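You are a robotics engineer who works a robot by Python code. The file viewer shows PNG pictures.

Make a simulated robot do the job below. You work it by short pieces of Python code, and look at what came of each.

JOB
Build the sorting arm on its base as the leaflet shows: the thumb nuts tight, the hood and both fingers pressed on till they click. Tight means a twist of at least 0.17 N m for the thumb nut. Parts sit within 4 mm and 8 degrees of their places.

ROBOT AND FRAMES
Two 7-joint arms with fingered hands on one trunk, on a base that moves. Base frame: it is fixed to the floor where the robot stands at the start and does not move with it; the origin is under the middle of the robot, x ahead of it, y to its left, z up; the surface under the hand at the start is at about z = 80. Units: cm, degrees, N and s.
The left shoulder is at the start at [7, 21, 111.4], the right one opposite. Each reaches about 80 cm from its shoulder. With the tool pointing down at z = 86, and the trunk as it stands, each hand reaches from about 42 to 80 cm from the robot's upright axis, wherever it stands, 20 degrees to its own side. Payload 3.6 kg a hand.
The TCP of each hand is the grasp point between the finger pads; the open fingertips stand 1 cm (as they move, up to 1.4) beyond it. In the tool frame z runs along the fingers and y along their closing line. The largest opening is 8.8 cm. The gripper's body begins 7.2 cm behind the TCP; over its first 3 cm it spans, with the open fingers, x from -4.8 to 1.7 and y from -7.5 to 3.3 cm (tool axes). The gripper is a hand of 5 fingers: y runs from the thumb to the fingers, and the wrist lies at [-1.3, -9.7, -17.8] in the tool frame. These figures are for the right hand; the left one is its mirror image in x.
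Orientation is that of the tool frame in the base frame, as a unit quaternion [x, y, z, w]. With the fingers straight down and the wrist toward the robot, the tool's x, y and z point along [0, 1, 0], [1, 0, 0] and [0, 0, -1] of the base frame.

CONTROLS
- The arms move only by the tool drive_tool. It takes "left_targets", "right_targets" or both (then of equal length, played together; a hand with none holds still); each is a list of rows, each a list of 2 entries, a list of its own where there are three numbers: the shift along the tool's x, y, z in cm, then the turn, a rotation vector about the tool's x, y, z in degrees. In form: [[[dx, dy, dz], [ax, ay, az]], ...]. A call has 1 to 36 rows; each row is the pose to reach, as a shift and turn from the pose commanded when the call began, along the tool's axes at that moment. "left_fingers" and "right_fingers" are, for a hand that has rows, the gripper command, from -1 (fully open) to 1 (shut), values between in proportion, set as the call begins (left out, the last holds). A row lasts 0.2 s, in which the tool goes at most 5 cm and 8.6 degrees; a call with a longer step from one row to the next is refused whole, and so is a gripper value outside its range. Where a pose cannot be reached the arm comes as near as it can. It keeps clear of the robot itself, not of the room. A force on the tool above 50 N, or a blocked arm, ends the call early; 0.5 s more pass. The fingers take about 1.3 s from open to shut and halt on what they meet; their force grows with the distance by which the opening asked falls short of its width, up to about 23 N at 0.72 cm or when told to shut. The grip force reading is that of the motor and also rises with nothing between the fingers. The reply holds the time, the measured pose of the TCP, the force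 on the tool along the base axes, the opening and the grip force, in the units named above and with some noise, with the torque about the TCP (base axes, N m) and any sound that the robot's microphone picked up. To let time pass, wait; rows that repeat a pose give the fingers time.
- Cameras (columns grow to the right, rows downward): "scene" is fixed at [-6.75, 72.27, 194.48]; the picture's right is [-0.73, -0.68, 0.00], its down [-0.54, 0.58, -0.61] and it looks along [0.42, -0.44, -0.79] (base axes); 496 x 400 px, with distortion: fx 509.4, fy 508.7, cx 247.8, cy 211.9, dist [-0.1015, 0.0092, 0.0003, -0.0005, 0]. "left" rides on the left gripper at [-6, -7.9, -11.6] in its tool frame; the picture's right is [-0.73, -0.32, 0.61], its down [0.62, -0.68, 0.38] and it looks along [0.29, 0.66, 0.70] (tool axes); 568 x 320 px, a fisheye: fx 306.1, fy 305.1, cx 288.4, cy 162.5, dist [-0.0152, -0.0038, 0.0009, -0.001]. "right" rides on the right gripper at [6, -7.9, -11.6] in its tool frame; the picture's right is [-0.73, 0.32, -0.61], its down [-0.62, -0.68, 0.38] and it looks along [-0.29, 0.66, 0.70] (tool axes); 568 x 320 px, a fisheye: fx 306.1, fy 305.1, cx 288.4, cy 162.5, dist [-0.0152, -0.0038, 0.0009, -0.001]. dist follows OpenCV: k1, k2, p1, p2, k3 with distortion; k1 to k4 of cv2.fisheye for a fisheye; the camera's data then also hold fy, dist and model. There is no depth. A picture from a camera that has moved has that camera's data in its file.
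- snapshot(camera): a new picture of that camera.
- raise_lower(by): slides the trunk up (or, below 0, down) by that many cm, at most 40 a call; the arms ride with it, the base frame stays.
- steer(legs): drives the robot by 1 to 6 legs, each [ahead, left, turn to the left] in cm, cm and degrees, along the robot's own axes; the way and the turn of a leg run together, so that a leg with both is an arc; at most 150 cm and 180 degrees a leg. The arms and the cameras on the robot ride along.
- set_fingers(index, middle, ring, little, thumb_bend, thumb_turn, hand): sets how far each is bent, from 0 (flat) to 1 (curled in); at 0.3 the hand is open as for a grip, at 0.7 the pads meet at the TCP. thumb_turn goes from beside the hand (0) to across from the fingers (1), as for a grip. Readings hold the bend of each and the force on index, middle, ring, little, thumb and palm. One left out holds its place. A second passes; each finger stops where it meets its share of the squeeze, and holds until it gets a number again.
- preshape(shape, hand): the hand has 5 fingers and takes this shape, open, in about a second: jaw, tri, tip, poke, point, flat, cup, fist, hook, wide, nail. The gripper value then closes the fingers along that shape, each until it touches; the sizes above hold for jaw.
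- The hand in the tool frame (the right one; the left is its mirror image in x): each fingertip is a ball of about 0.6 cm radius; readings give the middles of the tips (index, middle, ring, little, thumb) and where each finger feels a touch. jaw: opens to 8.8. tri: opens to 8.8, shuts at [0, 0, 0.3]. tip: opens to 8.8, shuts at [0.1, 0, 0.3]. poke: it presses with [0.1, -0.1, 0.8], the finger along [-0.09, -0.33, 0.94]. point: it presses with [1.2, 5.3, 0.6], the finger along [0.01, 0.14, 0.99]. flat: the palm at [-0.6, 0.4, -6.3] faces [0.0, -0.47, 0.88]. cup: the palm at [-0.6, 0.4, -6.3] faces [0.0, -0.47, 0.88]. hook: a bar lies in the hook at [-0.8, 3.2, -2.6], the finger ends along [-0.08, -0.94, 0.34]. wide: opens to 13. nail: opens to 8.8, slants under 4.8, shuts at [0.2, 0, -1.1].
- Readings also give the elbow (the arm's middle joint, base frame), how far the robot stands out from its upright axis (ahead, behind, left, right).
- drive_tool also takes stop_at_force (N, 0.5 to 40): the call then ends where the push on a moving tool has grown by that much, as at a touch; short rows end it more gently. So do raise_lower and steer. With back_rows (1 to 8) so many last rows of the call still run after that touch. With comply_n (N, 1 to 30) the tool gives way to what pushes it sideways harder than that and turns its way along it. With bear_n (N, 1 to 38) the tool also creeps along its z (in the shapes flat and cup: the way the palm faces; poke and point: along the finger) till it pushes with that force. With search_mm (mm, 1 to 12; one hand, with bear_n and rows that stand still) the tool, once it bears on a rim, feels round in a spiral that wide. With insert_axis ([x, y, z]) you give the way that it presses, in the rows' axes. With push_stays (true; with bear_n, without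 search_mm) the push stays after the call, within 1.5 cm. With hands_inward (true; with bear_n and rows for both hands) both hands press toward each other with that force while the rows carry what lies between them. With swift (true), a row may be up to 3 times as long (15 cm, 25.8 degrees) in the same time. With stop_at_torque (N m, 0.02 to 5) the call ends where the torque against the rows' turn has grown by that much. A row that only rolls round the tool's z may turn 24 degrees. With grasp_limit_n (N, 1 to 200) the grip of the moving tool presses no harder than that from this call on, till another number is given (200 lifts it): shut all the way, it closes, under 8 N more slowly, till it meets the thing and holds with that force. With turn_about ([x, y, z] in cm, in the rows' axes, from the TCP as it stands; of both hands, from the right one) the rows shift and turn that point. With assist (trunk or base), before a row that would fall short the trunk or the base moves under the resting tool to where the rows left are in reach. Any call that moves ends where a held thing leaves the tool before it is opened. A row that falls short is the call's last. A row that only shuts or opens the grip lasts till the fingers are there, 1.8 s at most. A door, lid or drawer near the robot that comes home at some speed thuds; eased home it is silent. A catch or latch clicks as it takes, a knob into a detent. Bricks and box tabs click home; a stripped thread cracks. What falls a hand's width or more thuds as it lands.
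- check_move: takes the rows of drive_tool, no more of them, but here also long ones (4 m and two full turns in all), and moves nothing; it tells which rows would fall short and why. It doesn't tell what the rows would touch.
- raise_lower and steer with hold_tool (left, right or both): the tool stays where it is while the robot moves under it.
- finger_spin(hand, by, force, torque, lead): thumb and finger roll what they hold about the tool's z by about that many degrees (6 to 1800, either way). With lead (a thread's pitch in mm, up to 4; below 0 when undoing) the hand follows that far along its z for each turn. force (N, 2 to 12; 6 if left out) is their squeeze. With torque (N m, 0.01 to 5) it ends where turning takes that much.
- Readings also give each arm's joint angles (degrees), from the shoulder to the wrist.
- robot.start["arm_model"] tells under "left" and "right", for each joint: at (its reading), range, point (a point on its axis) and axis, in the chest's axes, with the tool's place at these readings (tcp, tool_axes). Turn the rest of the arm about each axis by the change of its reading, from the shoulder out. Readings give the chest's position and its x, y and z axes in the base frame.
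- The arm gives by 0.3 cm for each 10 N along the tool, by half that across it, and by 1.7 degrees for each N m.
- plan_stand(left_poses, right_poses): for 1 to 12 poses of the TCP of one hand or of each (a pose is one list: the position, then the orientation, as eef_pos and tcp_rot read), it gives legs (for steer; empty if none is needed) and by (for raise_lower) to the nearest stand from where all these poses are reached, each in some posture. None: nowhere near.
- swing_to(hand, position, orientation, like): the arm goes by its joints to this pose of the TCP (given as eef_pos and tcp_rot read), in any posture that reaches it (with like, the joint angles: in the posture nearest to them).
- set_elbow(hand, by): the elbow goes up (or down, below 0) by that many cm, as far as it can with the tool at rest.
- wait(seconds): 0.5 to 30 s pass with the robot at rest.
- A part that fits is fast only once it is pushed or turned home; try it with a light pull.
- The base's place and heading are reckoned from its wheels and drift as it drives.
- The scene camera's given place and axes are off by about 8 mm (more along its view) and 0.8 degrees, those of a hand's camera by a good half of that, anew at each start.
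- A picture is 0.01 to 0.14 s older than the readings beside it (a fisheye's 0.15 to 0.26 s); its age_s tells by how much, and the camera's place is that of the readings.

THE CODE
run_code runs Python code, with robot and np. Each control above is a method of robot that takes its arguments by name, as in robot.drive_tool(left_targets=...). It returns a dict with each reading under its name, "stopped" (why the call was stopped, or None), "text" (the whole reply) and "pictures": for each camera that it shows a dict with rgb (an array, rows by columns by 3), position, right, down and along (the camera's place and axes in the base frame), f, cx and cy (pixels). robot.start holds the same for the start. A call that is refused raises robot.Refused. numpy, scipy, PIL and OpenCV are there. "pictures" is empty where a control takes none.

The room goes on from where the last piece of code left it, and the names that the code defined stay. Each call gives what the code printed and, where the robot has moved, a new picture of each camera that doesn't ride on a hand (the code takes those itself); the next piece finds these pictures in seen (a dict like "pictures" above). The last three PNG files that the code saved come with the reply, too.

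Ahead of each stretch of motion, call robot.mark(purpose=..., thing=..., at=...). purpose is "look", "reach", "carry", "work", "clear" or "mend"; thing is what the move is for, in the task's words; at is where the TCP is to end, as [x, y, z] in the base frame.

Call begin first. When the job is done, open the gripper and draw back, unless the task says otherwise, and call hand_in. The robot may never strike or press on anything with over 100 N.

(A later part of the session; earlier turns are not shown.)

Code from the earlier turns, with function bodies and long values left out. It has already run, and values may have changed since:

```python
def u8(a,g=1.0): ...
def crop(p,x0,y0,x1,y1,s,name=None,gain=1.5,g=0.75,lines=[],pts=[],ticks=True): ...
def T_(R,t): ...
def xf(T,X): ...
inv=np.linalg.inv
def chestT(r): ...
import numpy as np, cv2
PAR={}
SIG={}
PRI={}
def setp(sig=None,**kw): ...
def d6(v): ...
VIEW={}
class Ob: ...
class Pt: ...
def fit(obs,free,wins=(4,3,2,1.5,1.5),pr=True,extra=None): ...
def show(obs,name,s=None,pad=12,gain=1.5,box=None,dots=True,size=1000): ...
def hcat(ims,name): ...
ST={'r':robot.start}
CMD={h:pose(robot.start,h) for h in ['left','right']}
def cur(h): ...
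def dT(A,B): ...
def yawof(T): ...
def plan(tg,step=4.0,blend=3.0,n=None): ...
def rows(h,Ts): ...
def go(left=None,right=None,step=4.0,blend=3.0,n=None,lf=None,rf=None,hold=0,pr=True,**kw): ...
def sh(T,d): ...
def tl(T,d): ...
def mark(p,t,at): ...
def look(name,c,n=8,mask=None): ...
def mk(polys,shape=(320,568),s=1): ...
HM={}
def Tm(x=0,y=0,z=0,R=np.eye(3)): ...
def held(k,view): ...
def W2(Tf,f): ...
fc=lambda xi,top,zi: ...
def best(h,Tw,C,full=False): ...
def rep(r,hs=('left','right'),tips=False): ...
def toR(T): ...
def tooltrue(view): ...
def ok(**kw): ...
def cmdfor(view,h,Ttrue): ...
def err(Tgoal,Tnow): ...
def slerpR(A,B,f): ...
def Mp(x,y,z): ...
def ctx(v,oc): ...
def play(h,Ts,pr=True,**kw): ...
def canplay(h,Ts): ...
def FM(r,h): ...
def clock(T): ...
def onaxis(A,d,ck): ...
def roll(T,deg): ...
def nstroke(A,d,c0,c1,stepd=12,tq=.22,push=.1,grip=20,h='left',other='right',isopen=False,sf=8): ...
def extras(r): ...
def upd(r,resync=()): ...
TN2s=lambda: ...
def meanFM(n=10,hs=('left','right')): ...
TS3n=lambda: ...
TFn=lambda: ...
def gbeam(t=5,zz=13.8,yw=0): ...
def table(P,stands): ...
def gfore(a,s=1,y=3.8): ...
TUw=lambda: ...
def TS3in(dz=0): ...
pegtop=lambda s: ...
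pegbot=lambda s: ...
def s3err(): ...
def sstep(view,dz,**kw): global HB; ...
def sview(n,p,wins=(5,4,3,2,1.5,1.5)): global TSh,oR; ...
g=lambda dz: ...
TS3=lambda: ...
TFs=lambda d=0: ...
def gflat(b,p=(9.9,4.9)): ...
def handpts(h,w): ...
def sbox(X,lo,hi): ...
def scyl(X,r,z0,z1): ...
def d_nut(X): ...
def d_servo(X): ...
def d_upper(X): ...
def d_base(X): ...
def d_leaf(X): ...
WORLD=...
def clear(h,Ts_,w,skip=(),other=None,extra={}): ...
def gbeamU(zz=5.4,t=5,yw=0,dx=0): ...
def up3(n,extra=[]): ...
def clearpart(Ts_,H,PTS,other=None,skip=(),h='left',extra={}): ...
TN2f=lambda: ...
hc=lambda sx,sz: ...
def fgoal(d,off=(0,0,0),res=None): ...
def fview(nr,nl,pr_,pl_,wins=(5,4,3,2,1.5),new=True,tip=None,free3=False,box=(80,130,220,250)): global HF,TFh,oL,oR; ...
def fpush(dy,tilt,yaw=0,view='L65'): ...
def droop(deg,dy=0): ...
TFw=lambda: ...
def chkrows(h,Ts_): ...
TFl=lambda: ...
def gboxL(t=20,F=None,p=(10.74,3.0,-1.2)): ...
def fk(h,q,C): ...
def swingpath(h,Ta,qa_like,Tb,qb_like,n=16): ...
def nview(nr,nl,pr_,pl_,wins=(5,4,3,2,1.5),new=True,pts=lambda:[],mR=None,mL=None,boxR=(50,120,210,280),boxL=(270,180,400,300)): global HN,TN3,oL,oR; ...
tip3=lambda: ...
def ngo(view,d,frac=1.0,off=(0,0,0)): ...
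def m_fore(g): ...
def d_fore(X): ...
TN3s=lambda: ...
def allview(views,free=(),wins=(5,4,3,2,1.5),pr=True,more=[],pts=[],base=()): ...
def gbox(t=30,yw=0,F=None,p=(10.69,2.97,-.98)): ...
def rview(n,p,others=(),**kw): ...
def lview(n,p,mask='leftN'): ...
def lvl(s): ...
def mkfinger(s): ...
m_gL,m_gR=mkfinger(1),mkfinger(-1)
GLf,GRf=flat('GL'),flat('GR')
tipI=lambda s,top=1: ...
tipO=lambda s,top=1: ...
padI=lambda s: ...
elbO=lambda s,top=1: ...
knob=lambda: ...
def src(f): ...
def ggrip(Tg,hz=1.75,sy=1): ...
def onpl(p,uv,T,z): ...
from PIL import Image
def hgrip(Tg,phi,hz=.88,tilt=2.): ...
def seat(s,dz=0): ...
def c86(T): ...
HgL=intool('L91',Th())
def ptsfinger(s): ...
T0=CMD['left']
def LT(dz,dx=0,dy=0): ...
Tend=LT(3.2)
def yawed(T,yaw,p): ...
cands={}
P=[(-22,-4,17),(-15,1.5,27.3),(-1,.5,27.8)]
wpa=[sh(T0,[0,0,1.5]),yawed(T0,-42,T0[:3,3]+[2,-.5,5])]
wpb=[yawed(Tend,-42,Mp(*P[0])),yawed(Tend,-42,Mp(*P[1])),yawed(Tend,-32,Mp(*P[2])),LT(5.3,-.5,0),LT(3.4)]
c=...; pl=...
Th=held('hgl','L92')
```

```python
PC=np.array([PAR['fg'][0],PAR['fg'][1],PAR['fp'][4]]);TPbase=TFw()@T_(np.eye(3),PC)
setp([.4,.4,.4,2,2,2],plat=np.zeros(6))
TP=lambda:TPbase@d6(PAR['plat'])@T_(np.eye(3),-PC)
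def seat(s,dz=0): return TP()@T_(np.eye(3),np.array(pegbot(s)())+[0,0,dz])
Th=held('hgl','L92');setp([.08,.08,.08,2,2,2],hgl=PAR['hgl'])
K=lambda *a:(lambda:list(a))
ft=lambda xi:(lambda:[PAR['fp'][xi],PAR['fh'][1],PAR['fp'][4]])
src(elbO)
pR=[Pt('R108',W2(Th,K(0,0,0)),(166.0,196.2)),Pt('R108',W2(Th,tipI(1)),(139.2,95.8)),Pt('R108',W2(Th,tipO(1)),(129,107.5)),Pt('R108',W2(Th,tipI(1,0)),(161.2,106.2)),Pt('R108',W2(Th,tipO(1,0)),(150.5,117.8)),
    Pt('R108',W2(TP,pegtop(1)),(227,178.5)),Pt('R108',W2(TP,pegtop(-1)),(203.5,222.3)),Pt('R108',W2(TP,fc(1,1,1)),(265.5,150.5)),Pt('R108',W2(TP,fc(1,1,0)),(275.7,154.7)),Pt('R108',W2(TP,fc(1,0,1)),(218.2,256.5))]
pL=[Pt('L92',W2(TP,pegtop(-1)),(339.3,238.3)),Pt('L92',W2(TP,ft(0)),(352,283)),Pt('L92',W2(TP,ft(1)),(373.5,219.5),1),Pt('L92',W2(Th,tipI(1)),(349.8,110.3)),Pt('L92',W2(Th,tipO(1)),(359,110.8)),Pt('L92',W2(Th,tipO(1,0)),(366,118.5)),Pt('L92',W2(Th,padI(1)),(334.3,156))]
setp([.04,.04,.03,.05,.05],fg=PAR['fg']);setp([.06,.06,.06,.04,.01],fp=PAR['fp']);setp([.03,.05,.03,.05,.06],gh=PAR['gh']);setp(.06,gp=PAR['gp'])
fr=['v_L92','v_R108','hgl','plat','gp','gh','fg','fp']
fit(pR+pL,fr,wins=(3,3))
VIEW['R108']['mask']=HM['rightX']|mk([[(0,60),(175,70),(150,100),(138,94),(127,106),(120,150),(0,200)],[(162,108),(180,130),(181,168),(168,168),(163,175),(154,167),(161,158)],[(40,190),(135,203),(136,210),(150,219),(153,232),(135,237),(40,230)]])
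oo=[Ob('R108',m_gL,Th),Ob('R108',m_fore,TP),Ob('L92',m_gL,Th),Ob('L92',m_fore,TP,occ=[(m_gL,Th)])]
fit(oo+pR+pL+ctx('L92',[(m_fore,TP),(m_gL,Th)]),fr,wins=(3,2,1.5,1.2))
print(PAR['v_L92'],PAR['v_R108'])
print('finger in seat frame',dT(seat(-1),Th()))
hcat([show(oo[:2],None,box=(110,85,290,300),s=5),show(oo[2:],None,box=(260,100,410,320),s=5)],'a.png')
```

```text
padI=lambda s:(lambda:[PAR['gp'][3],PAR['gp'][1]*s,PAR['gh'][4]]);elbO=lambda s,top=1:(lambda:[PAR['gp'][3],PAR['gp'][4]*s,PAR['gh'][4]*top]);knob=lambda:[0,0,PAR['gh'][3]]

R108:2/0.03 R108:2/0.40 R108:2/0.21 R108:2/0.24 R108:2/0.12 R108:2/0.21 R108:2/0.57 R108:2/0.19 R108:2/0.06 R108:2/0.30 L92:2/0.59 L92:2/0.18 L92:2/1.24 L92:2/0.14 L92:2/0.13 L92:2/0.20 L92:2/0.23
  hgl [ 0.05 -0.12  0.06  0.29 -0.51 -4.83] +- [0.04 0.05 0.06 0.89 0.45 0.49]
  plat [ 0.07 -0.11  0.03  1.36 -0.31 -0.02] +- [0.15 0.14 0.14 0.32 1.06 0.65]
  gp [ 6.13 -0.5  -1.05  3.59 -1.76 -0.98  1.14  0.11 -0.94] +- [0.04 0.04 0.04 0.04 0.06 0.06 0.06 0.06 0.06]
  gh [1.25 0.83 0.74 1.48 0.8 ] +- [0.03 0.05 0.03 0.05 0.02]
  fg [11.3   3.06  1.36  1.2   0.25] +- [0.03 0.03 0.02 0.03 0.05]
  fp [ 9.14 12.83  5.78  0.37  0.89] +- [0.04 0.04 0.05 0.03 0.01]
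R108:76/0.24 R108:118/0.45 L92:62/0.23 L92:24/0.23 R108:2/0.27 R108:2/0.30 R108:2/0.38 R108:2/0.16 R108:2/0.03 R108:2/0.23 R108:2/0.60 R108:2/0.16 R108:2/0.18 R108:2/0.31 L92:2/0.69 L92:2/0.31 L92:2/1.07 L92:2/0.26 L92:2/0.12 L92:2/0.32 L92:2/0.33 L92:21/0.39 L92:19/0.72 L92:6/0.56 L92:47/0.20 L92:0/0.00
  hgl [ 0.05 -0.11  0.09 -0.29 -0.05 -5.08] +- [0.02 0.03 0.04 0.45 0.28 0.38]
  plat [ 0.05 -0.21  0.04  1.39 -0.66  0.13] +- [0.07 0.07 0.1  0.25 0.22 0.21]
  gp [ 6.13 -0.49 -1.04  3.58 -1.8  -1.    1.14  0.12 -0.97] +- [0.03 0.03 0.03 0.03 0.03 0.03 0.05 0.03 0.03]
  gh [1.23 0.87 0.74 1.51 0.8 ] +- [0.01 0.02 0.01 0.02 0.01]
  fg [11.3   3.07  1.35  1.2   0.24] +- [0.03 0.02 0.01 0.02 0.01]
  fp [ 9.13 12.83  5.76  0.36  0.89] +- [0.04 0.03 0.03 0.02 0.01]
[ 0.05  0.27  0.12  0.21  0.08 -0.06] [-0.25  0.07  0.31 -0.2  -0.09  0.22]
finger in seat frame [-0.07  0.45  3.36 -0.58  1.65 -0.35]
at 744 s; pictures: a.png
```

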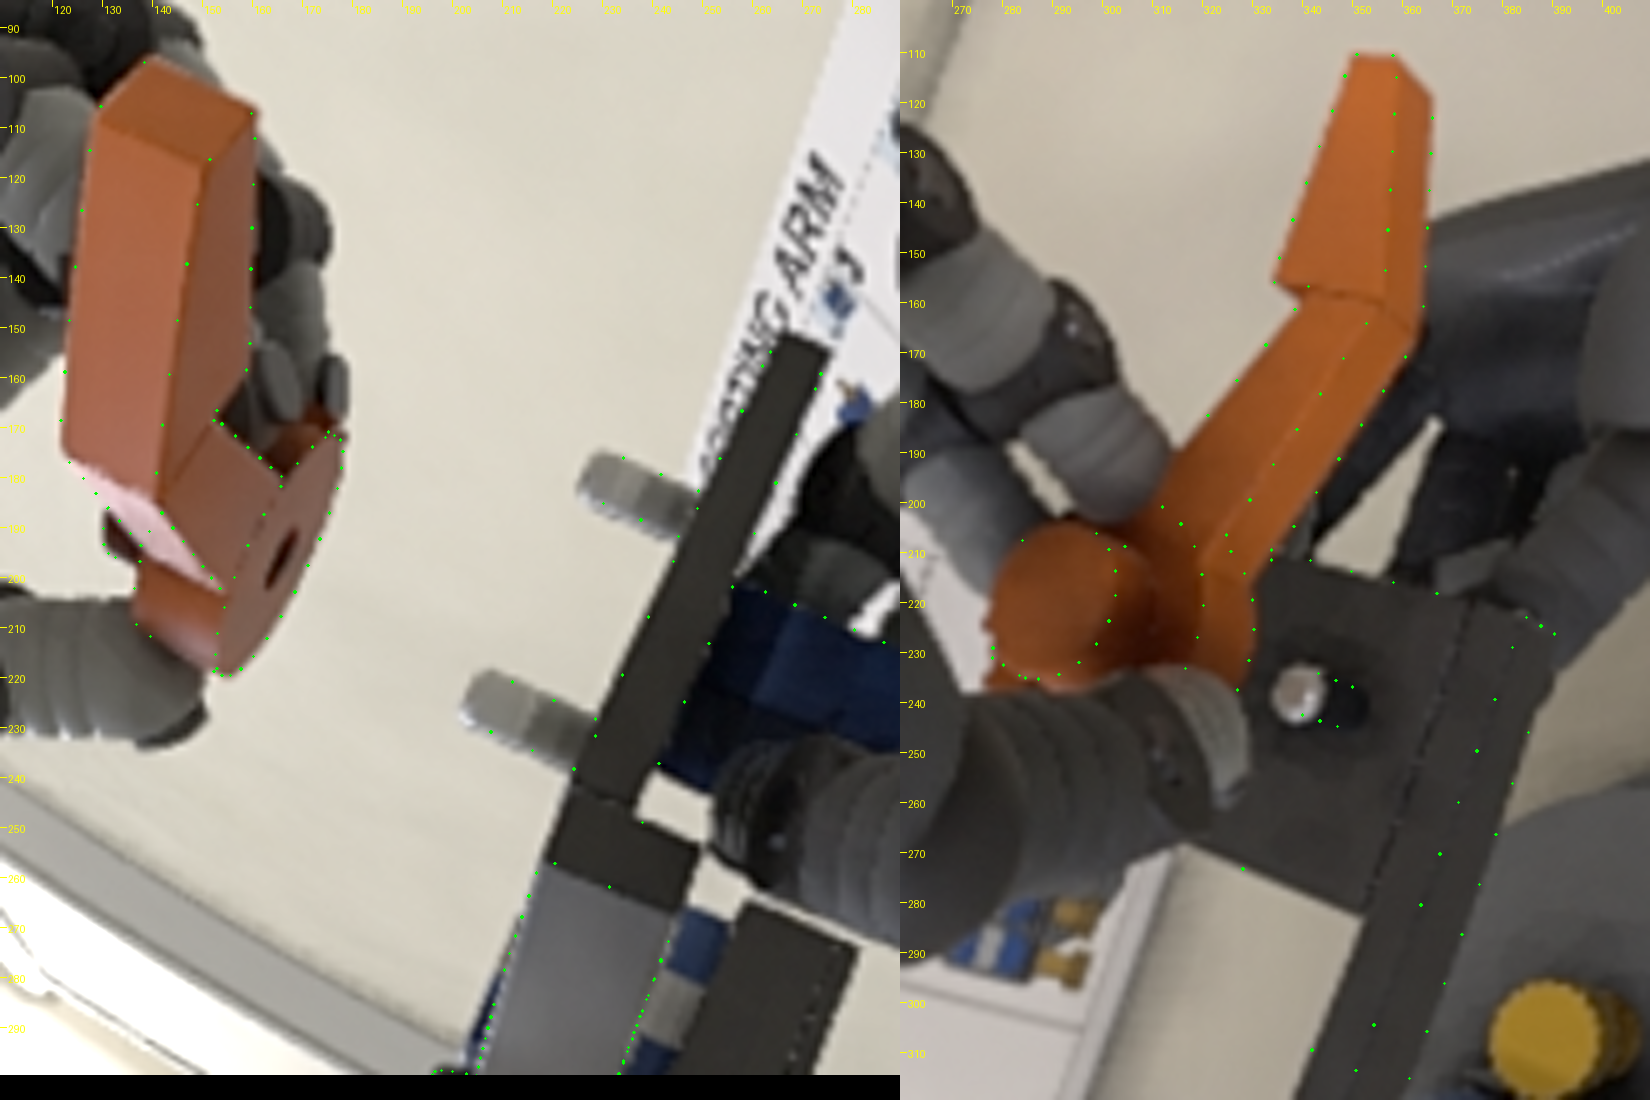

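```python
print('platform vs nominal',err(Tm(-6.12,-2.8,20.1),TP()))
def mvheld(h,view,Tnow,Tgoal): return cmdfor(view,h,Tgoal@inv(Tnow)@tooltrue(view))
Tg=mvheld('left','L92',Th(),seat(-1,1.5))
print(dT(CMD['left'],Tg))
def both(ln,lp,rn,rp,key='hgl',hv='L',model=None,s=-1,lm='leftH',rm='rightX',box=((130,100,290,290),(260,100,410,320)),pr=True):
    lview(ln,lp,lm);look(rn,'right',mask=HM[rm]);PAR['v_'+rn]=PAR['v_'+rp].copy();PRI['v_'+rn]=PAR['v_'+rp].copy();SIG['v_'+rn]=np.array([.02,.02,.02,.05,.05,.05])
    SIG['v_'+ln]=np.array([.2,.2,.2,.25,.25,.25])
if ok(left=Tg):
    r=go(left=Tg,n=4,hold=2,stop_at_force=2.5)
    both('L93','L92','R109','R108');Th=held('hgl','L93')
    hcat([show([Ob('R109',m_gL,Th),Ob('R109',m_fore,TP)],None,box=(130,100,290,290),s=5),show([Ob('L93',m_gL,Th),Ob('L93',m_fore,TP,occ=[(m_gL,Th)])],None,box=(260,100,410,320),s=5)],'a.png')
```

```text
platform vs nominal [-0.16 -0.55 -0.24  4.37  1.56 -1.22]
[-0.36 -0.35  1.85 -1.49 -0.91 -0.39]
left pos [ 43.47  10.93 103.3 ] z [ 0.1   0.03 -0.99] yaw -26.6 F [-0.21, 0.15, -0.44] M [-0.02, 0.02, -0.01] w 1.71 gf 12.6 q [38, 33, -78, 129, 12, -75, 47] dcmd [ 0.06  0.07 -0.23 -0.14  0.14 -0.25]
  touch [[-0.67, 0.91, 0.29], [0.64, 1.06, 0.32], None, None, [0.03, -1.11, 0.29]] [4.2, 6.3, 0.0, 0.1, 10.2, 0.1]
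at 746 s; pictures: scene, a.png
```

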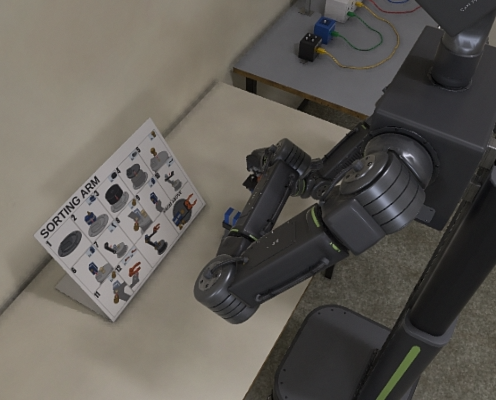

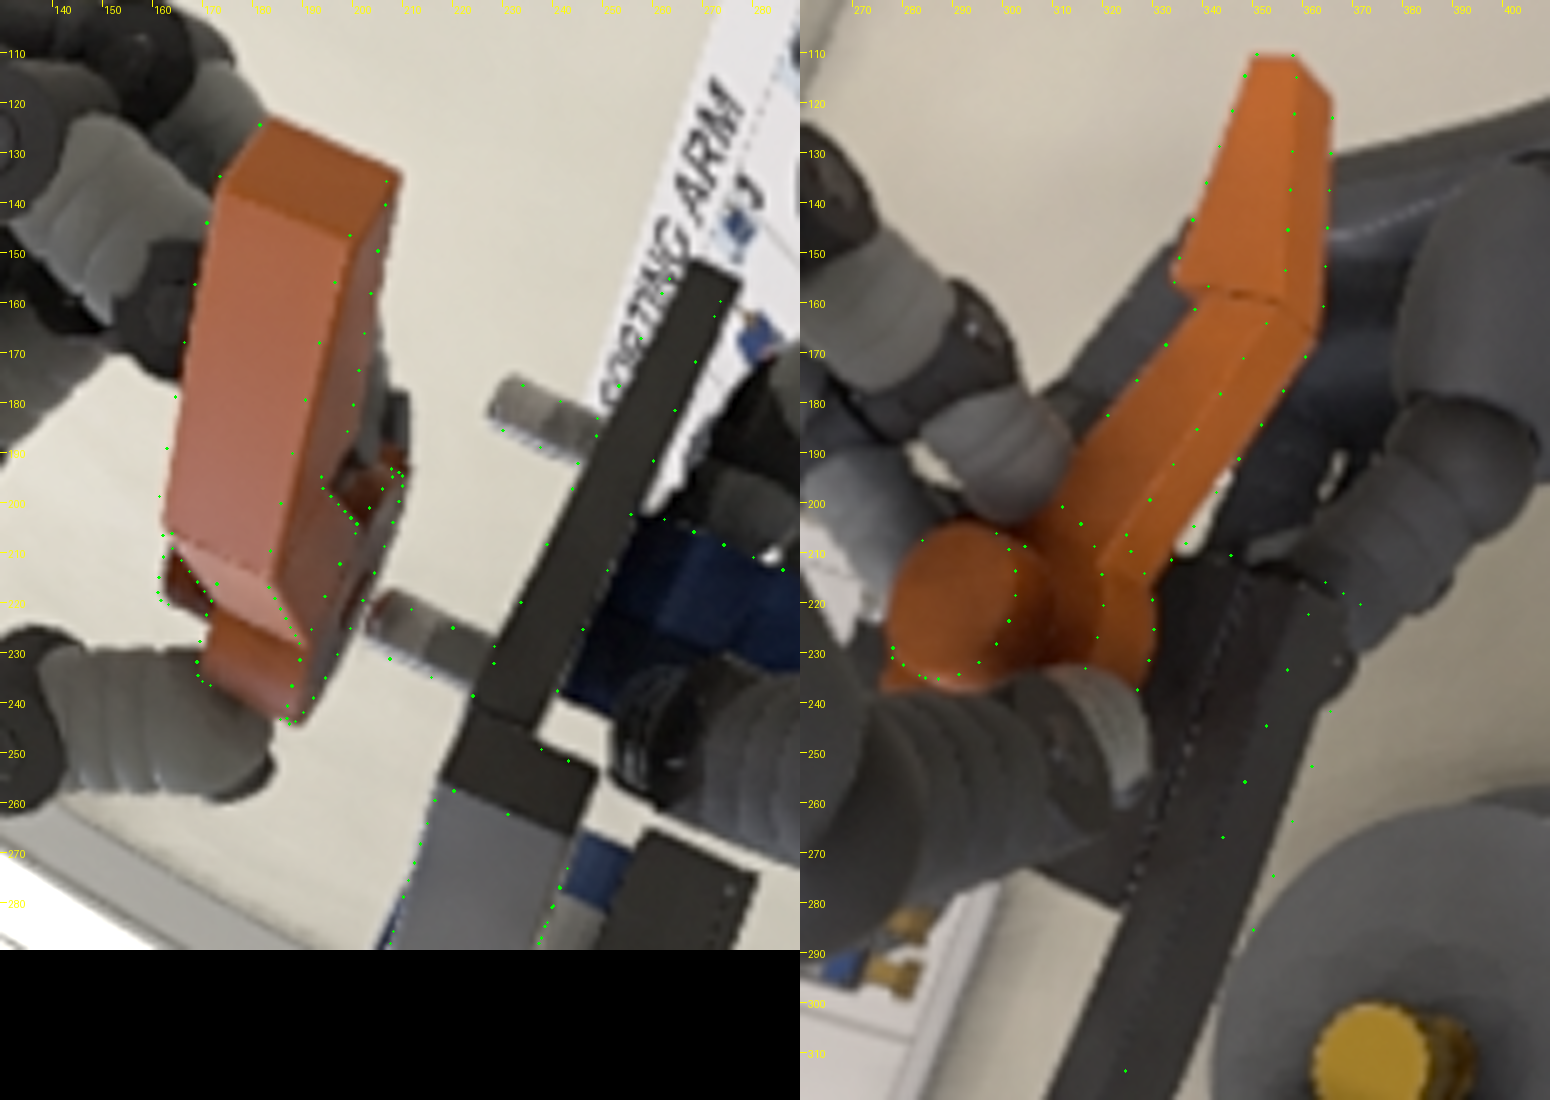

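```python
SIG['v_R109']=np.array([.1,.1,.1,.15,.15,.15])
setp([.03,.03,.03,.5,.5,.5],hgl=PAR['hgl']);setp([.03,.03,.03,.3,.3,.3],plat=PAR['plat'])
pR=[Pt('R109',W2(Th,tipI(1)),(183.5,122.3)),Pt('R109',W2(Th,tipO(1)),(173,136.5)),Pt('R109',W2(Th,tipI(1,0)),(209.8,134.5)),Pt('R109',W2(Th,tipO(1,0)),(199.5,148.5)),
    Pt('R109',W2(TP,pegtop(1)),(229,178.2)),Pt('R109',W2(TP,fc(1,1,1)),(267.5,150.5)),Pt('R109',W2(TP,fc(1,1,0)),(277.7,154.8)),Pt('R109',W2(TP,fc(1,0,1)),(217.7,255))]
pL=[Pt('L93',W2(TP,ft(0)),(324,282))]
fr=['v_L93','v_R109','hgl','plat']
oo=[Ob('R109',m_gL,Th),Ob('R109',m_fore,TP,occ=[(m_gL,Th)]),Ob('L93',m_gL,Th),Ob('L93',m_fore,TP,occ=[(m_gL,Th)])]
fit(oo+pR+pL+ctx('L93',[(m_fore,TP),(m_gL,Th)]),fr,wins=(3,2,1.5,1.2))
print(PAR['v_L93'],PAR['v_R109'])
print('finger in seat frame',dT(seat(-1),Th()))
hcat([show(oo[:2],None,box=(155,170,260,270),s=8),show(oo[2:],None,box=(270,190,380,300),s=7)],'a.png')
```

```text
R109:77/0.30 R109:117/0.56 L93:61/0.30 L93:14/0.38 R109:2/0.32 R109:2/0.39 R109:2/0.31 R109:2/0.34 R109:2/0.45 R109:2/0.11 R109:2/0.20 R109:2/0.43 L93:2/0.08 L93:21/0.16 L93:15/0.82 L93:3/0.16 L93:36/0.23 L93:0/0.00
  hgl [ 0.05 -0.09  0.1  -0.13 -0.03 -5.29] +- [0.01 0.02 0.02 0.3  0.17 0.19]
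  plat [ 0.05 -0.22  0.04  0.69 -0.58  0.14] +- [0.03 0.03 0.03 0.18 0.16 0.15]
[ 0.16  0.22  0.09  0.29  0.28 -0.06] [-0.29  0.1   0.29 -0.23 -0.2   0.09]
finger in seat frame [ 0.11 -0.02  1.43  0.59 -0.03 -0.13]
at 746 s; pictures: a.png
```

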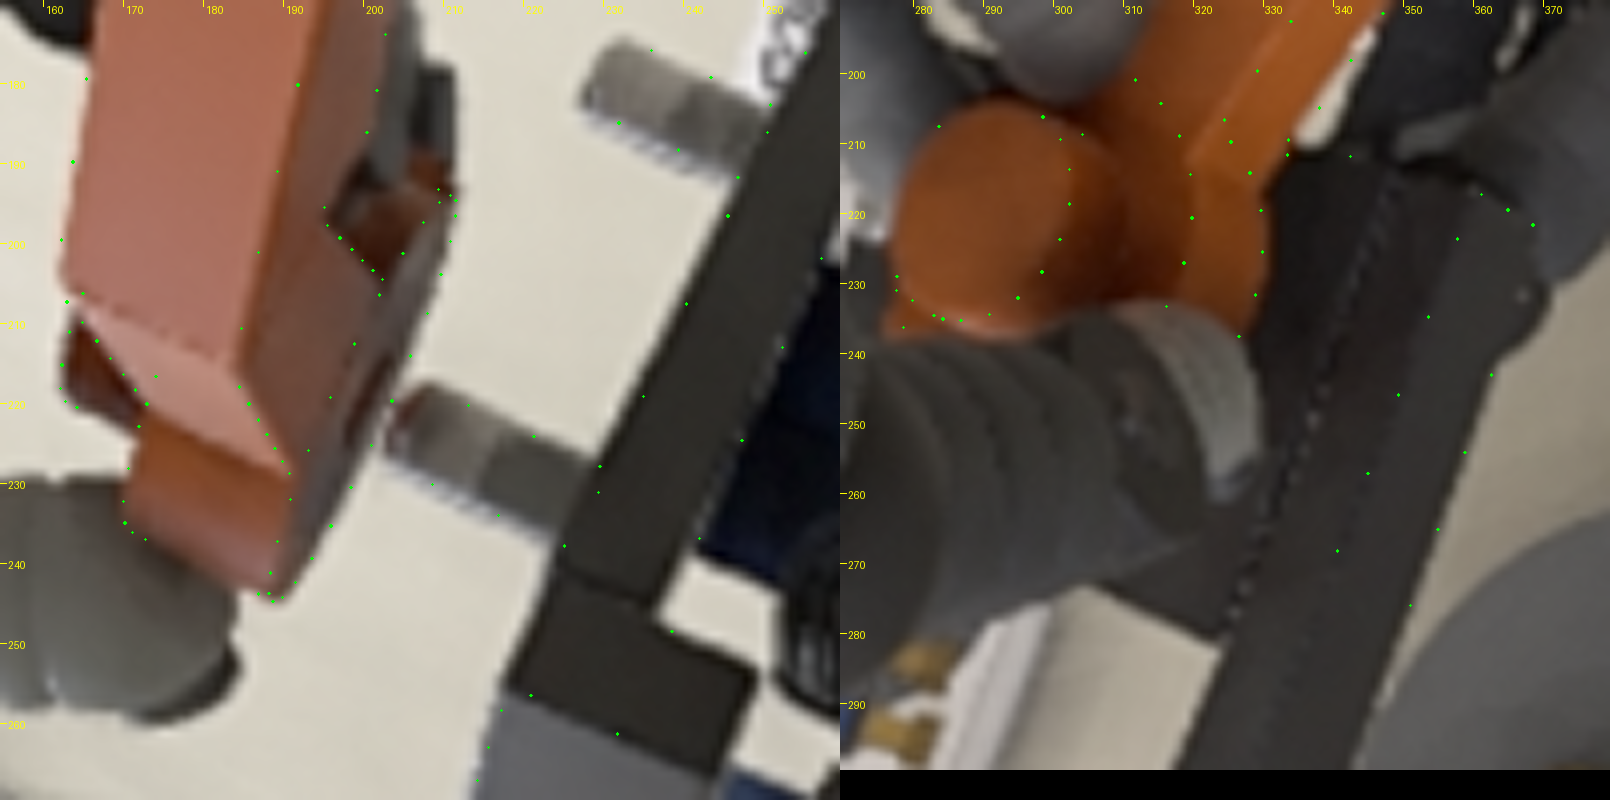

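```python
mark('work','left finger',LT(0))
Th0=Th();tt=tooltrue('L93');C0=CMD['left'].copy()
def Lz(dz,dx=0,dy=0): return C0@inv(tt)@seat(-1,dz)@T_(np.eye(3),[dx,dy,0])@inv(Th0)@tt
pl=[Lz(z) for z in (1.38,1.3,1.15,1.0,.8,.6,.4,.25)]
z0=cur('left')
r=play('left',pl+[pl[-1]],stop_at_force=2.5);rep(r,['right'])
print('went',dT(z0,cur('left')),FM(r,'left'),FM(r,'right'))
both('L94','L93','R110','R109');Th=held('hgl','L94')
hcat([crop(VIEW['R110'],160,140,290,290,6,gain=1.3),crop(VIEW['L94'],260,100,410,300,4,gain=1.5)],'a.png')
```

```text
left pos [ 43.56  11.2  102.07] z [ 0.09  0.03 -1.  ] yaw -26.7 F [-0.3, 0.1, 0.2] M [0.01, 0.0, 0.02] w 1.68 gf 12.7 q [37, 33, -78, 128, 12, -73, 47] dcmd [ 0.15  0.04 -0.17  0.03  0.07  0.06]
  touch [[-0.73, 0.95, 0.3], [0.66, 1.16, 0.28], None, None, [0.05, -1.1, 0.22]] [4.2, 6.6, 0.0, 0.0, 10.2, 0.1]
right pos [45.21 11.64 98.93] z [-0.19  0.9   0.39] yaw 11.5 F [0.4, -0.2, 0.4] M [-0.01, -0.03, 0.02] w 0.67 gf 11.7 q [17, 28, -78, 72, 40, 58, 95] dcmd [ 0.03  0.01 -0.1  -0.22  0.47 -0.34]
  touch [[0.58, 0.54, 0.3], [-0.8, 0.6, 0.22], None, None, [0.01, -0.62, 0.31]] [6.7, 4.8, 0.1, 0.0, 11.6, 0.0]
went [ 0.19 -0.14  1.24  0.65 -0.41  0.17] (array([-0.2, -0.3,  0.2]), array([0.  , 0.01, 0.02])) (array([0.3, 0.3, 0.4]), array([ 0.03, -0.02,  0.02]))
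at 748 s; pictures: scene, a.png
```

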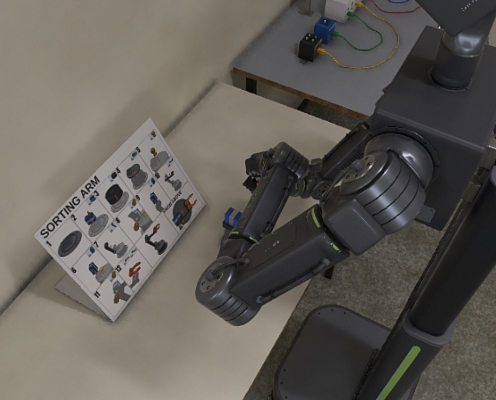

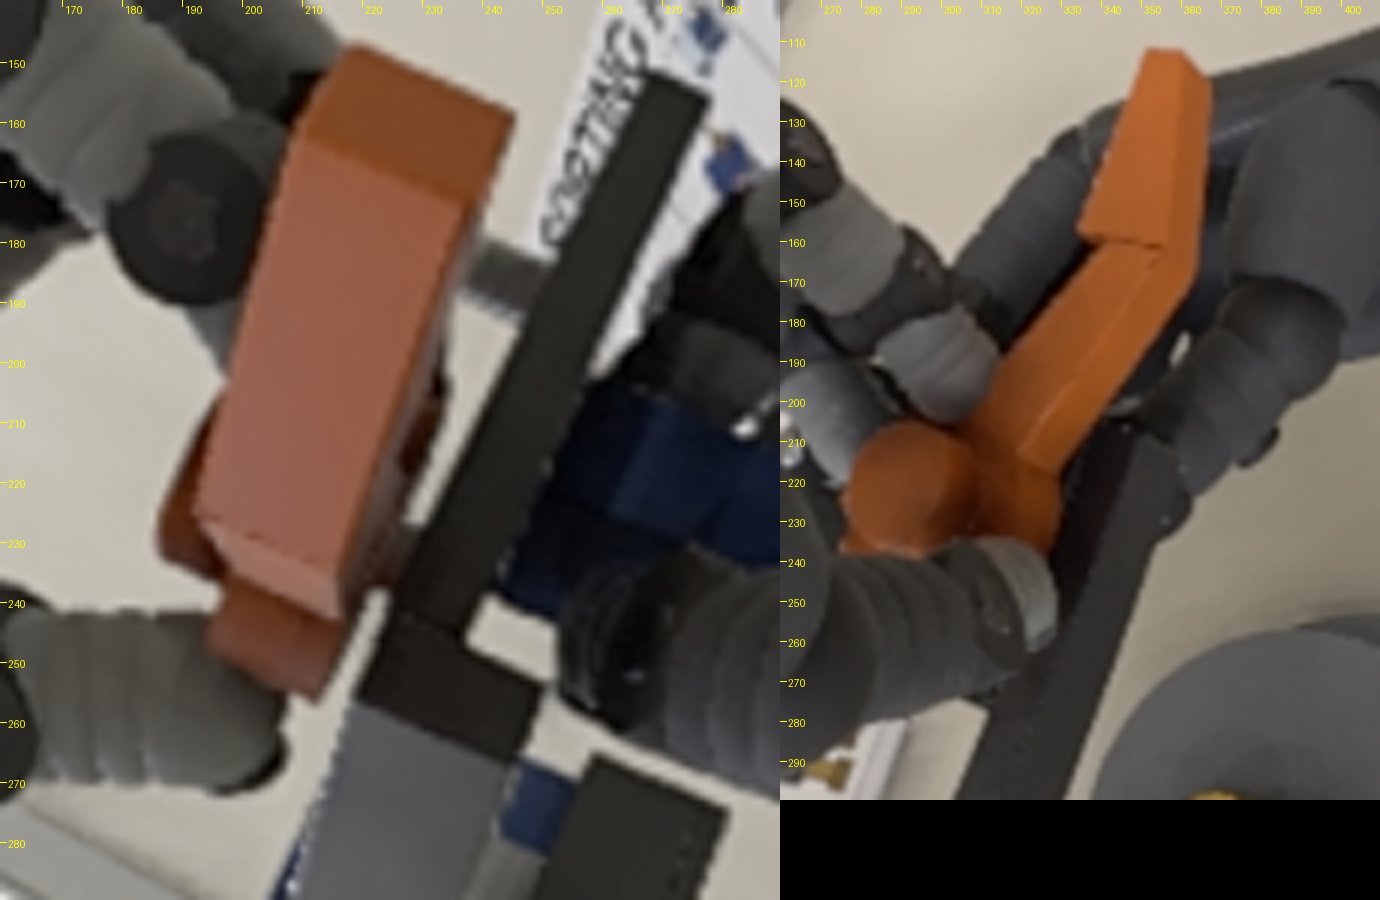

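```python
R0=CMD['right'].copy();up=TP()[:3,2]
def press2(hp,Tp,hs,Ts_,**kw):
    a={hp+'_targets':rows(hp,Tp),hs+'_targets':rows(hs,Ts_)}
    r=upd(robot.drive_tool(**a,**kw));CMD[hp]=Tp[-1];CMD[hs]=Ts_[-1];rep(r)
    print('F left',FM(r,'left'),'right',FM(r,'right'));return r
zs=[.2,.1,0,-.1,-.2,-.2,-.2];us=[0,.02,.06,.1,.14,.14,.14]
r=press2('left',[Lz(z) for z in zs],'right',[sh(R0,up*u) for u in us],left_fingers=1,right_fingers=1,grasp_limit_n=16,stop_at_force=8)
both('L95','L94','R111','R110')
hcat([crop(VIEW['R111'],160,140,290,290,6,gain=1.3),crop(VIEW['L95'],260,100,410,300,4,gain=1.5)],'a.png')
```

```text
>>> heard: snap
left pos [ 43.5   11.27 101.68] z [ 0.09  0.03 -1.  ] yaw -26.7 F [-0.39, -1.12, 3.95] M [-0.02, -0.03, -0.01] w 1.65 gf 16.6 q [37, 34, -79, 127, 11, -73, 47] dcmd [ 0.16 -0.06 -0.23  0.03  0.07  0.06]
  touch [[-0.61, 0.93, 0.36], [0.74, 1.14, 0.28], None, None, [-0.03, -1.1, 0.24]] [6.2, 10.0, 0.1, 0.1, 14.7, 0.0]
right pos [45.15 11.65 98.97] z [-0.19  0.9   0.39] yaw 11.4 F [0.11, 0.43, -3.66] M [0.02, 0.01, 0.03] w 0.61 gf 16.5 q [17, 28, -78, 72, 40, 58, 95] dcmd [-0.08 -0.04 -0.11 -0.24  0.3  -0.5 ]
  touch [[0.57, 0.61, 0.2], [-0.67, 0.66, 0.28], None, None, [-0.13, -0.57, 0.42]] [8.3, 7.0, 0.0, 0.0, 15.3, 0.0]
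  extra {'heard': 'snap'}
F left (array([ 1. , -0.6,  4. ]), array([ 0.03, -0.03, -0.01])) right (array([-0.4,  0.2, -3.7]), array([-0.01,  0.02,  0.03]))
at 750 s; pictures: scene, a.png
```

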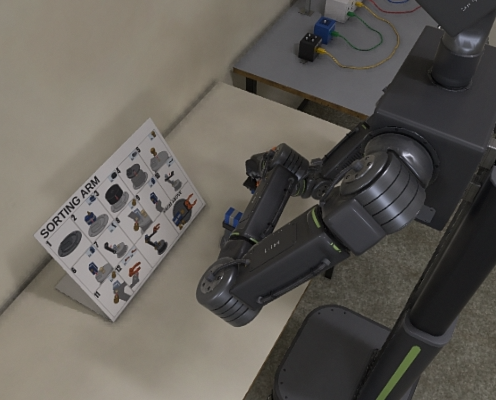

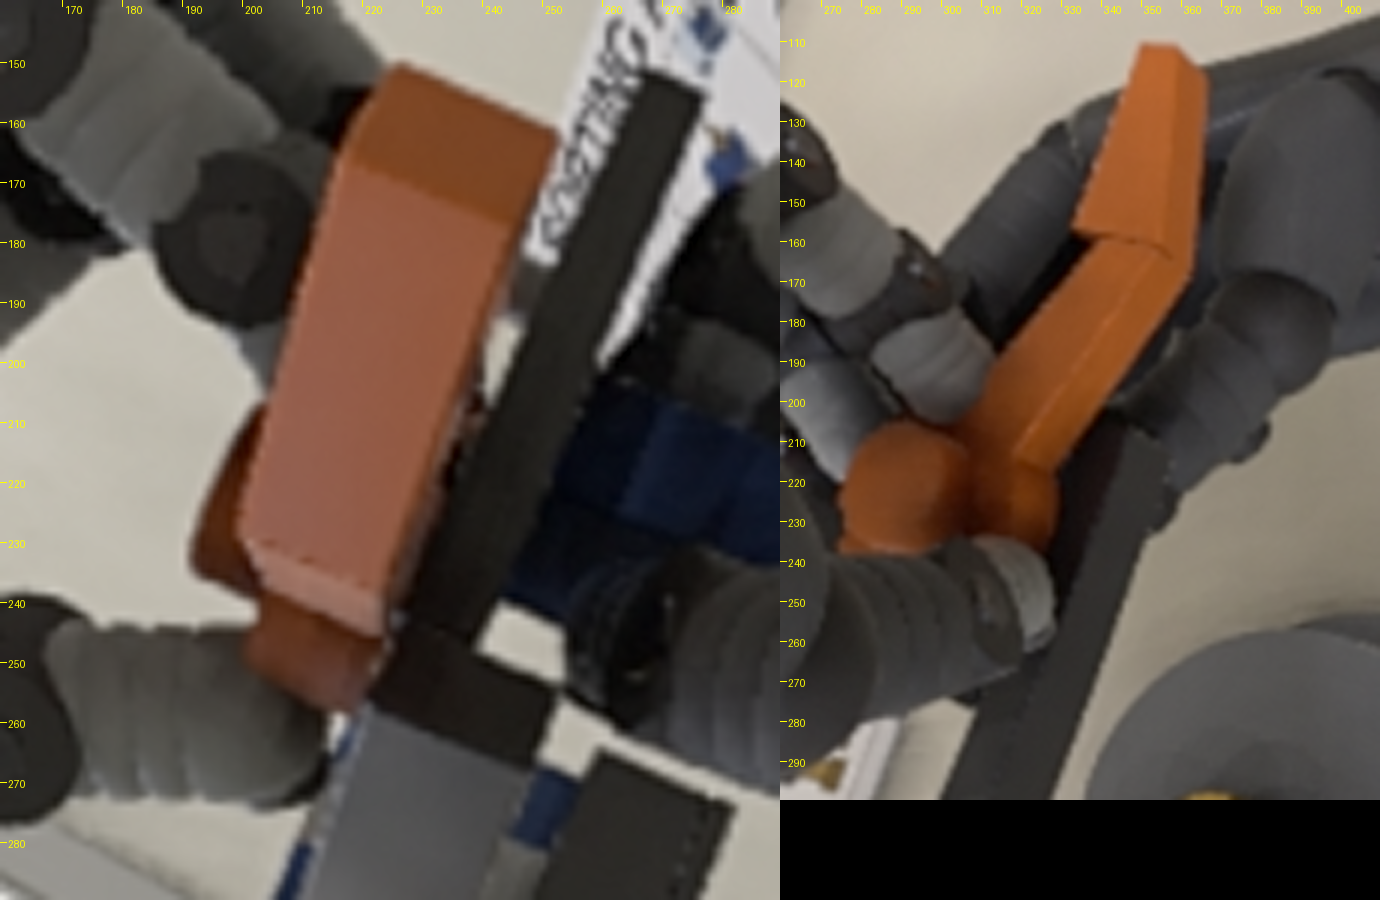

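```python
zs=[-.08,.05,.15,.15,.15,.15];us=[.1,.04,0,0,0,0]
r=press2('left',[Lz(z) for z in zs],'right',[sh(R0,up*u) for u in us],grasp_limit_n=16)
both('L96','L95','R112','R111')
hcat([crop(VIEW['R112'],160,140,290,290,6,gain=1.3),crop(VIEW['L96'],260,100,410,300,4,gain=1.5)],'a.png')
```

```text
left pos [ 43.52  11.21 101.93] z [ 0.09  0.03 -1.  ] yaw -26.5 F [-0.43, -0.57, -0.45] M [-0.05, 0.01, -0.03] w 1.64 gf 15.4 q [37, 33, -78, 128, 12, -73, 47] dcmd [ 0.13 -0.01 -0.13  0.04  0.08 -0.19]
  touch [[-0.6, 0.94, 0.32], [0.67, 1.13, 0.29], None, None, [0.0, -1.1, 0.23]] [6.0, 9.6, 0.0, 0.0, 14.1, 0.0]
right pos [45.18 11.65 98.95] z [-0.19  0.9   0.39] yaw 11.5 F [0.11, 1.1, 0.27] M [-0.01, -0.02, 0.04] w 0.61 gf 15.7 q [17, 28, -78, 72, 40, 58, 95] dcmd [ 0.04 -0.02 -0.08 -0.18  0.48 -0.45]
  touch [[0.66, 0.62, 0.33], [-0.6, 0.76, 0.35], None, None, [-0.12, -0.59, 0.38]] [8.1, 6.9, 0.0, 0.0, 14.9, 0.0]
F left (array([ 0.5, -0.5, -0.4]), array([-0.02, -0.05, -0.03])) right (array([-1. ,  0.4,  0.3]), array([ 0.02, -0.01,  0.04]))
at 751 s; pictures: scene, a.png
```

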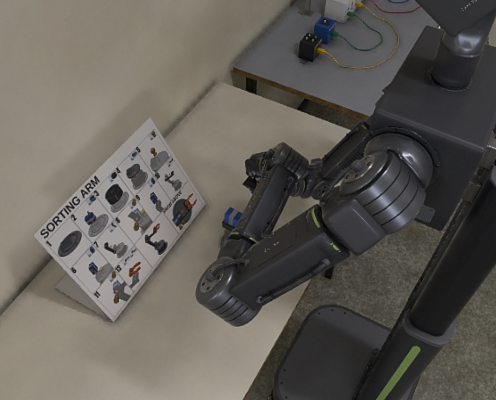

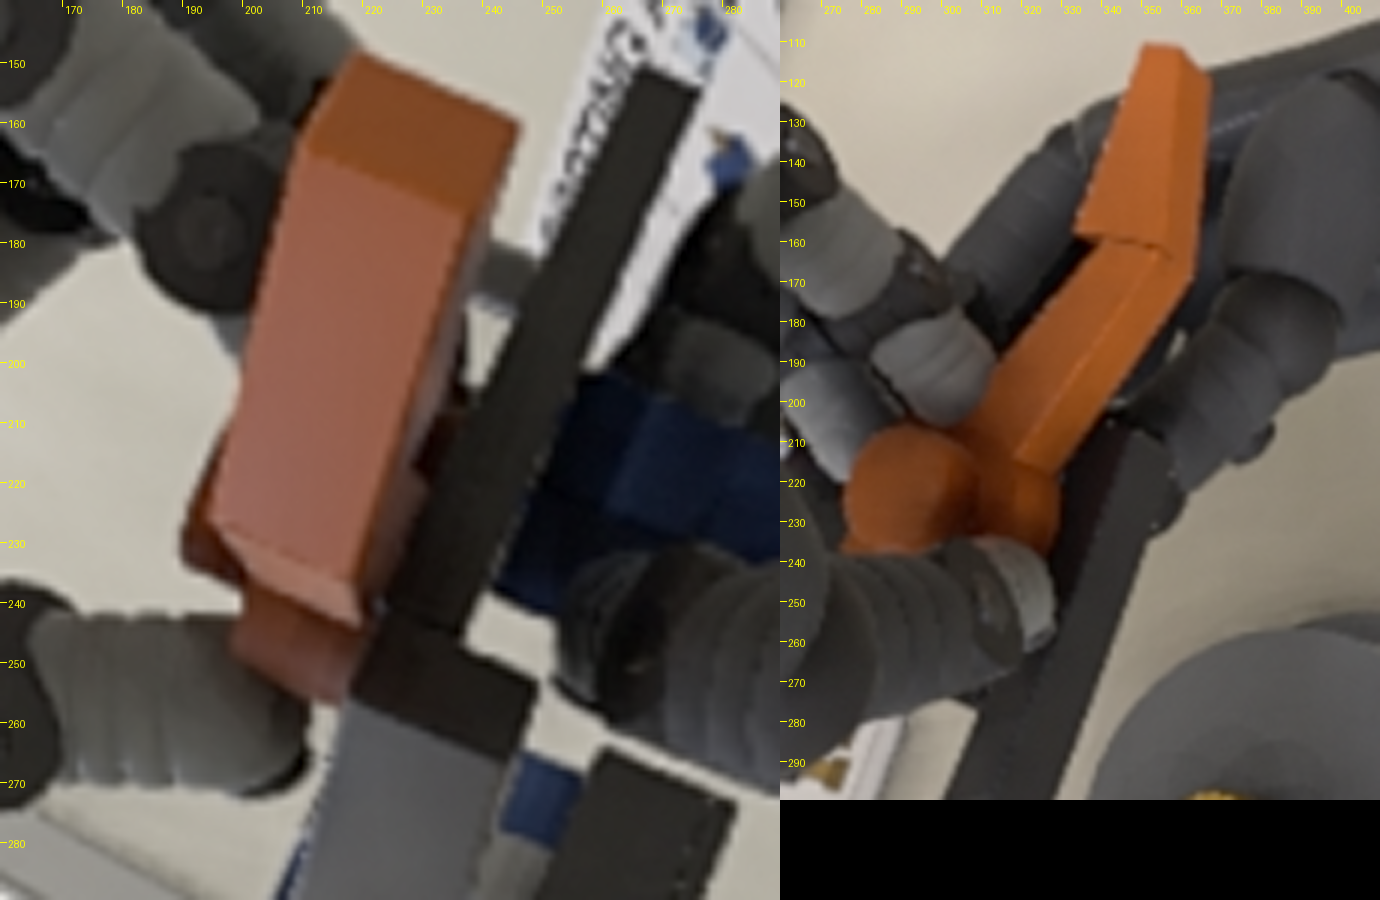

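```python
zs=[.22,.28,.28,.28,.28];us=[-.02,-.04,-.04,-.04,-.04]
r=press2('left',[Lz(z) for z in zs],'right',[sh(R0,up*u) for u in us],grasp_limit_n=16)
both('L97','L96','R113','R112')
hcat([crop(VIEW['R113'],160,140,290,290,6,gain=1.3),crop(VIEW['L97'],260,100,410,300,4,gain=1.5)],'a.png')
```

```text
left pos [ 43.68  11.12 102.08] z [ 0.09  0.03 -1.  ] yaw -26.6 F [-0.06, -0.03, -2.08] M [-0.03, 0.01, 0.01] w 1.63 gf 16.2 q [37, 33, -78, 128, 12, -73, 47] dcmd [ 0.13  0.18 -0.14  0.03  0.08 -0.09]
  touch [[-0.61, 0.87, 0.25], [0.69, 1.17, 0.31], None, None, [0.02, -1.02, 0.16]] [5.7, 9.5, 0.1, 0.1, 13.8, 0.0]
right pos [45.19 11.63 98.92] z [-0.19  0.9   0.39] yaw 11.5 F [-0.33, 0.19, 1.62] M [0.0, 0.0, -0.01] w 0.6 gf 15.9 q [17, 28, -78, 72, 40, 58, 95] dcmd [ 0.06 -0.01 -0.1  -0.18  0.48 -0.45]
  touch [[0.56, 0.6, 0.3], [-0.58, 0.67, 0.32], None, None, [0.13, -0.59, 0.3]] [8.1, 6.5, 0.0, 0.0, 15.1, 0.1]
F left (array([ 0. , -0.1, -2.1]), array([-0.02, -0.03,  0.01])) right (array([-0.3, -0.3,  1.6]), array([ 0.  ,  0.  , -0.01]))
at 752 s; pictures: scene, a.png
```

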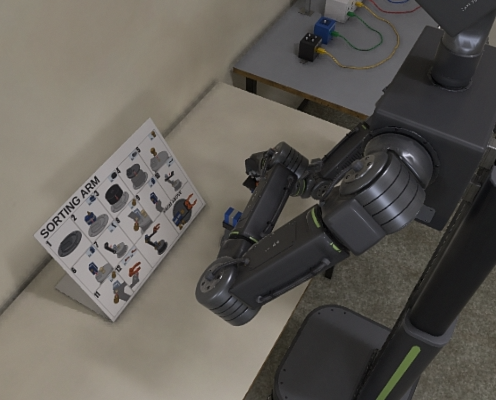

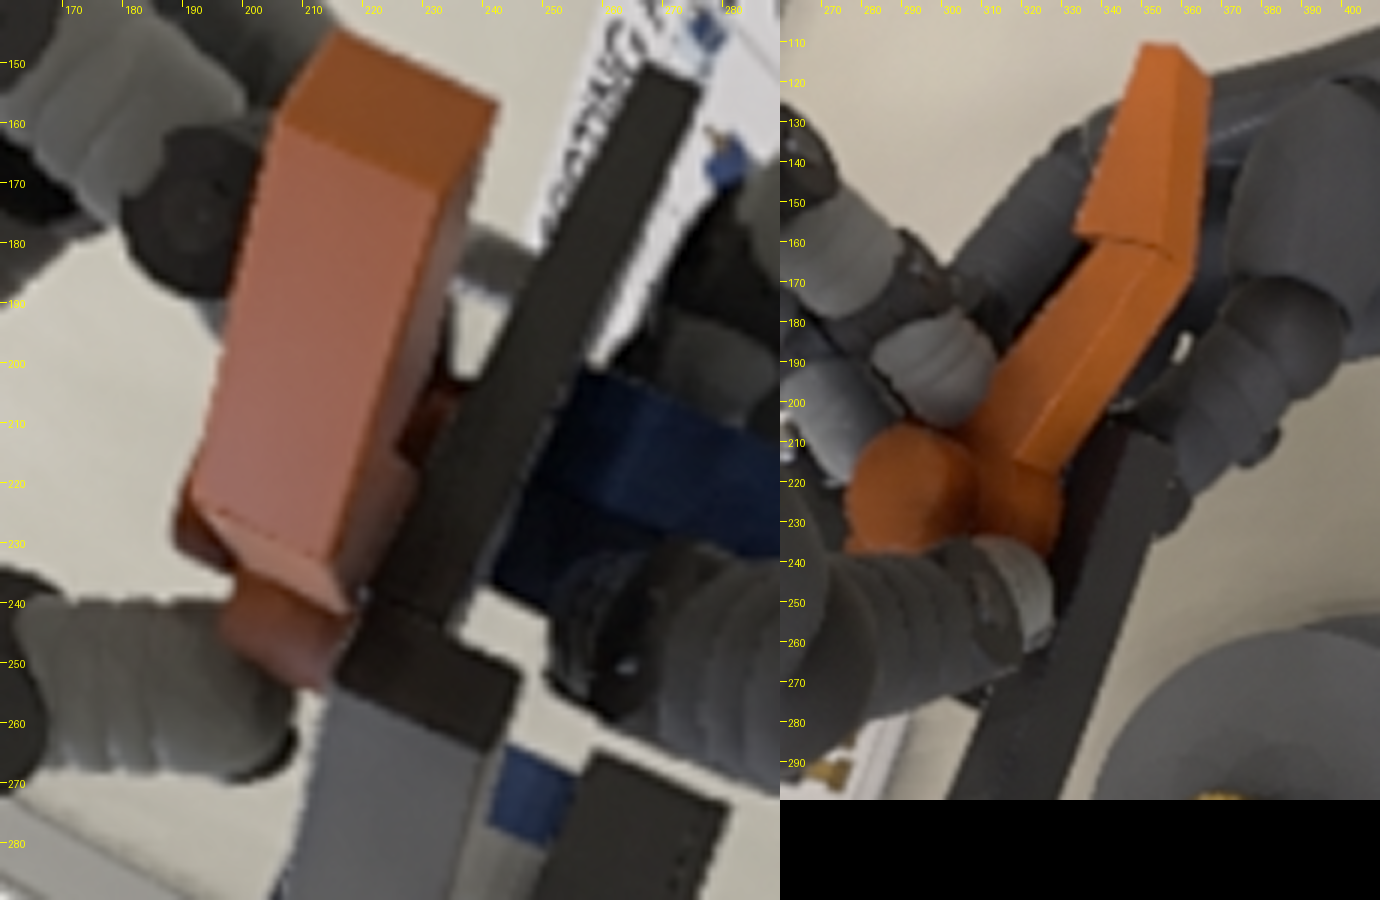

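```python
C=chestT(ST['r']);PHR=148
TGL=lambda:seat(-1)
def finger_sdf(s):
    P=ptsfinger(s)
    return lambda X:(np.linalg.norm(X[:,None]-P[None,:,:3],axis=-1)-P[None,:,3]).min(1)
WORLD['gL']=(finger_sdf(1),TGL);WORLD['fore']=(WORLD['fore'][0],TP)
GB=toR(gboxL(20,TP));print('gboxL',xf(inv(Tm()),GB[:3,3]).round(1),best('left',GB,C,True)[:2])
for n,T in (('pick',hgrip(GRf(),PHR)),('peg',hgrip(seat(1),PHR))): print(n,yawof(T).round(1),best('right',toR(T),C,True)[:2],clear('right',[toR(T)],1.7,other=(GB,1.6),skip=('table',)))
# left way
Lup=Lz(3.2);pre=tl(GB,[0,0,-7])
for f,p in ((.45,(3.5,-9,24)),(.5,(4,-10,23)),(.35,(3.5,-8,24))):
    wl=[Lup,T_(slerpR(Lup,pre,f),Mp(*p)),pre,GB]
    pl=plan({'left':wl},4.0,2.0)['left'];print('L',f,len(pl),canplay('left',pl),{k:v[:2] for k,v in clear('left',pl[3:-2],3.5).items()})
# right way
Rb=tl(CMD['right'],[0,0,-7]);Pk=toR(hgrip(GRf(),PHR,6))
for f,p in ((.5,(23,4,14)),(.6,(22,0,14)),(.35,(20,3,14))):
    wr=[Rb,T_(slerpR(Rb,Pk,f),Mp(*p)),Pk,toR(hgrip(GRf(),PHR))]
    pl=plan({'right':wr},4.0,2.0)['right'];print('R',f,len(pl),canplay('right',pl),{k:v[:2] for k,v in clear('right',pl[2:-2],3.5).items()})
    Pg=toR(hgrip(seat(1,3.5),PHR))
    wr2=wr+[Pk,T_(slerpR(Pk,Pg,.7),Mp(16,3,24)),Pg,toR(hgrip(seat(1,-.5),PHR))]
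    print('   on to peg',canplay('right',plan({'right':wr2},4.0,0,n=36)['right']))
```

```text
gboxL [ 4.2 -1.  18.6] (37, array([ -10.,   18.,  -46.,   85.,   14.,   43., -114.]))
pick 39.8 (66, array([ 34.,  45., -78.,  68.,  54., -11.,   9.])) {}
peg 70.3 (24, array([  80.,   34., -119.,  120.,   21.,  -39.,   64.])) {'fore': (-0.1, 0, [0.0, -1.4, 0.2]), 'gL': (0.3, 0, [0.0, -1.4, 0.2]), 'hand': (0.9, 0, [0.0, -1.4, 0.2], [0.8, 1.4, 0.3])}
L 0.45 22 left hand would fall short: row 5, 6, 7, 8, 9, 10, 11, 12, 13, 14, 15, 16, 17, 18, 19, 20, 21, 22 (row 5: joint 3, 6 at its end (1 is at the shoulder); short by 0.7 cm and 4.0 degrees; another posture of the arm reaches the last pose; with assist the robot loo {'fore': (1.2, 16), 'gL': (2.0, 0)}
L 0.5 22 left hand would fall short: row 5, 6, 7, 8, 9, 10, 11, 12, 13, 14, 15, 16, 17, 18, 19, 20, 21, 22 (row 5: joint 3, 6 at its end (1 is at the shoulder); short by 0.7 cm and 5.0 degrees; another posture of the arm reaches the last pose; with assist the robot loo {'fore': (1.2, 16), 'gL': (1.9, 0)}
L 0.35 22 left hand would fall short: row 5, 6, 7, 8, 9, 10, 11, 12, 13, 14, 15, 16, 17, 18, 19, 20, 21, 22 (row 5: joint 3, 6 at its end (1 is at the shoulder); short by 0.8 cm and 5.0 degrees; another posture of the arm reaches the last pose; with assist the robot loo {'fore': (1.2, 16), 'gL': (2.0, 0)}
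R 0.5 22 True {}
   on to peg True
R 0.6 22 True {}
   on to peg True
R 0.35 22 True {}
   on to peg True
at 752 s; pictures: scene
```

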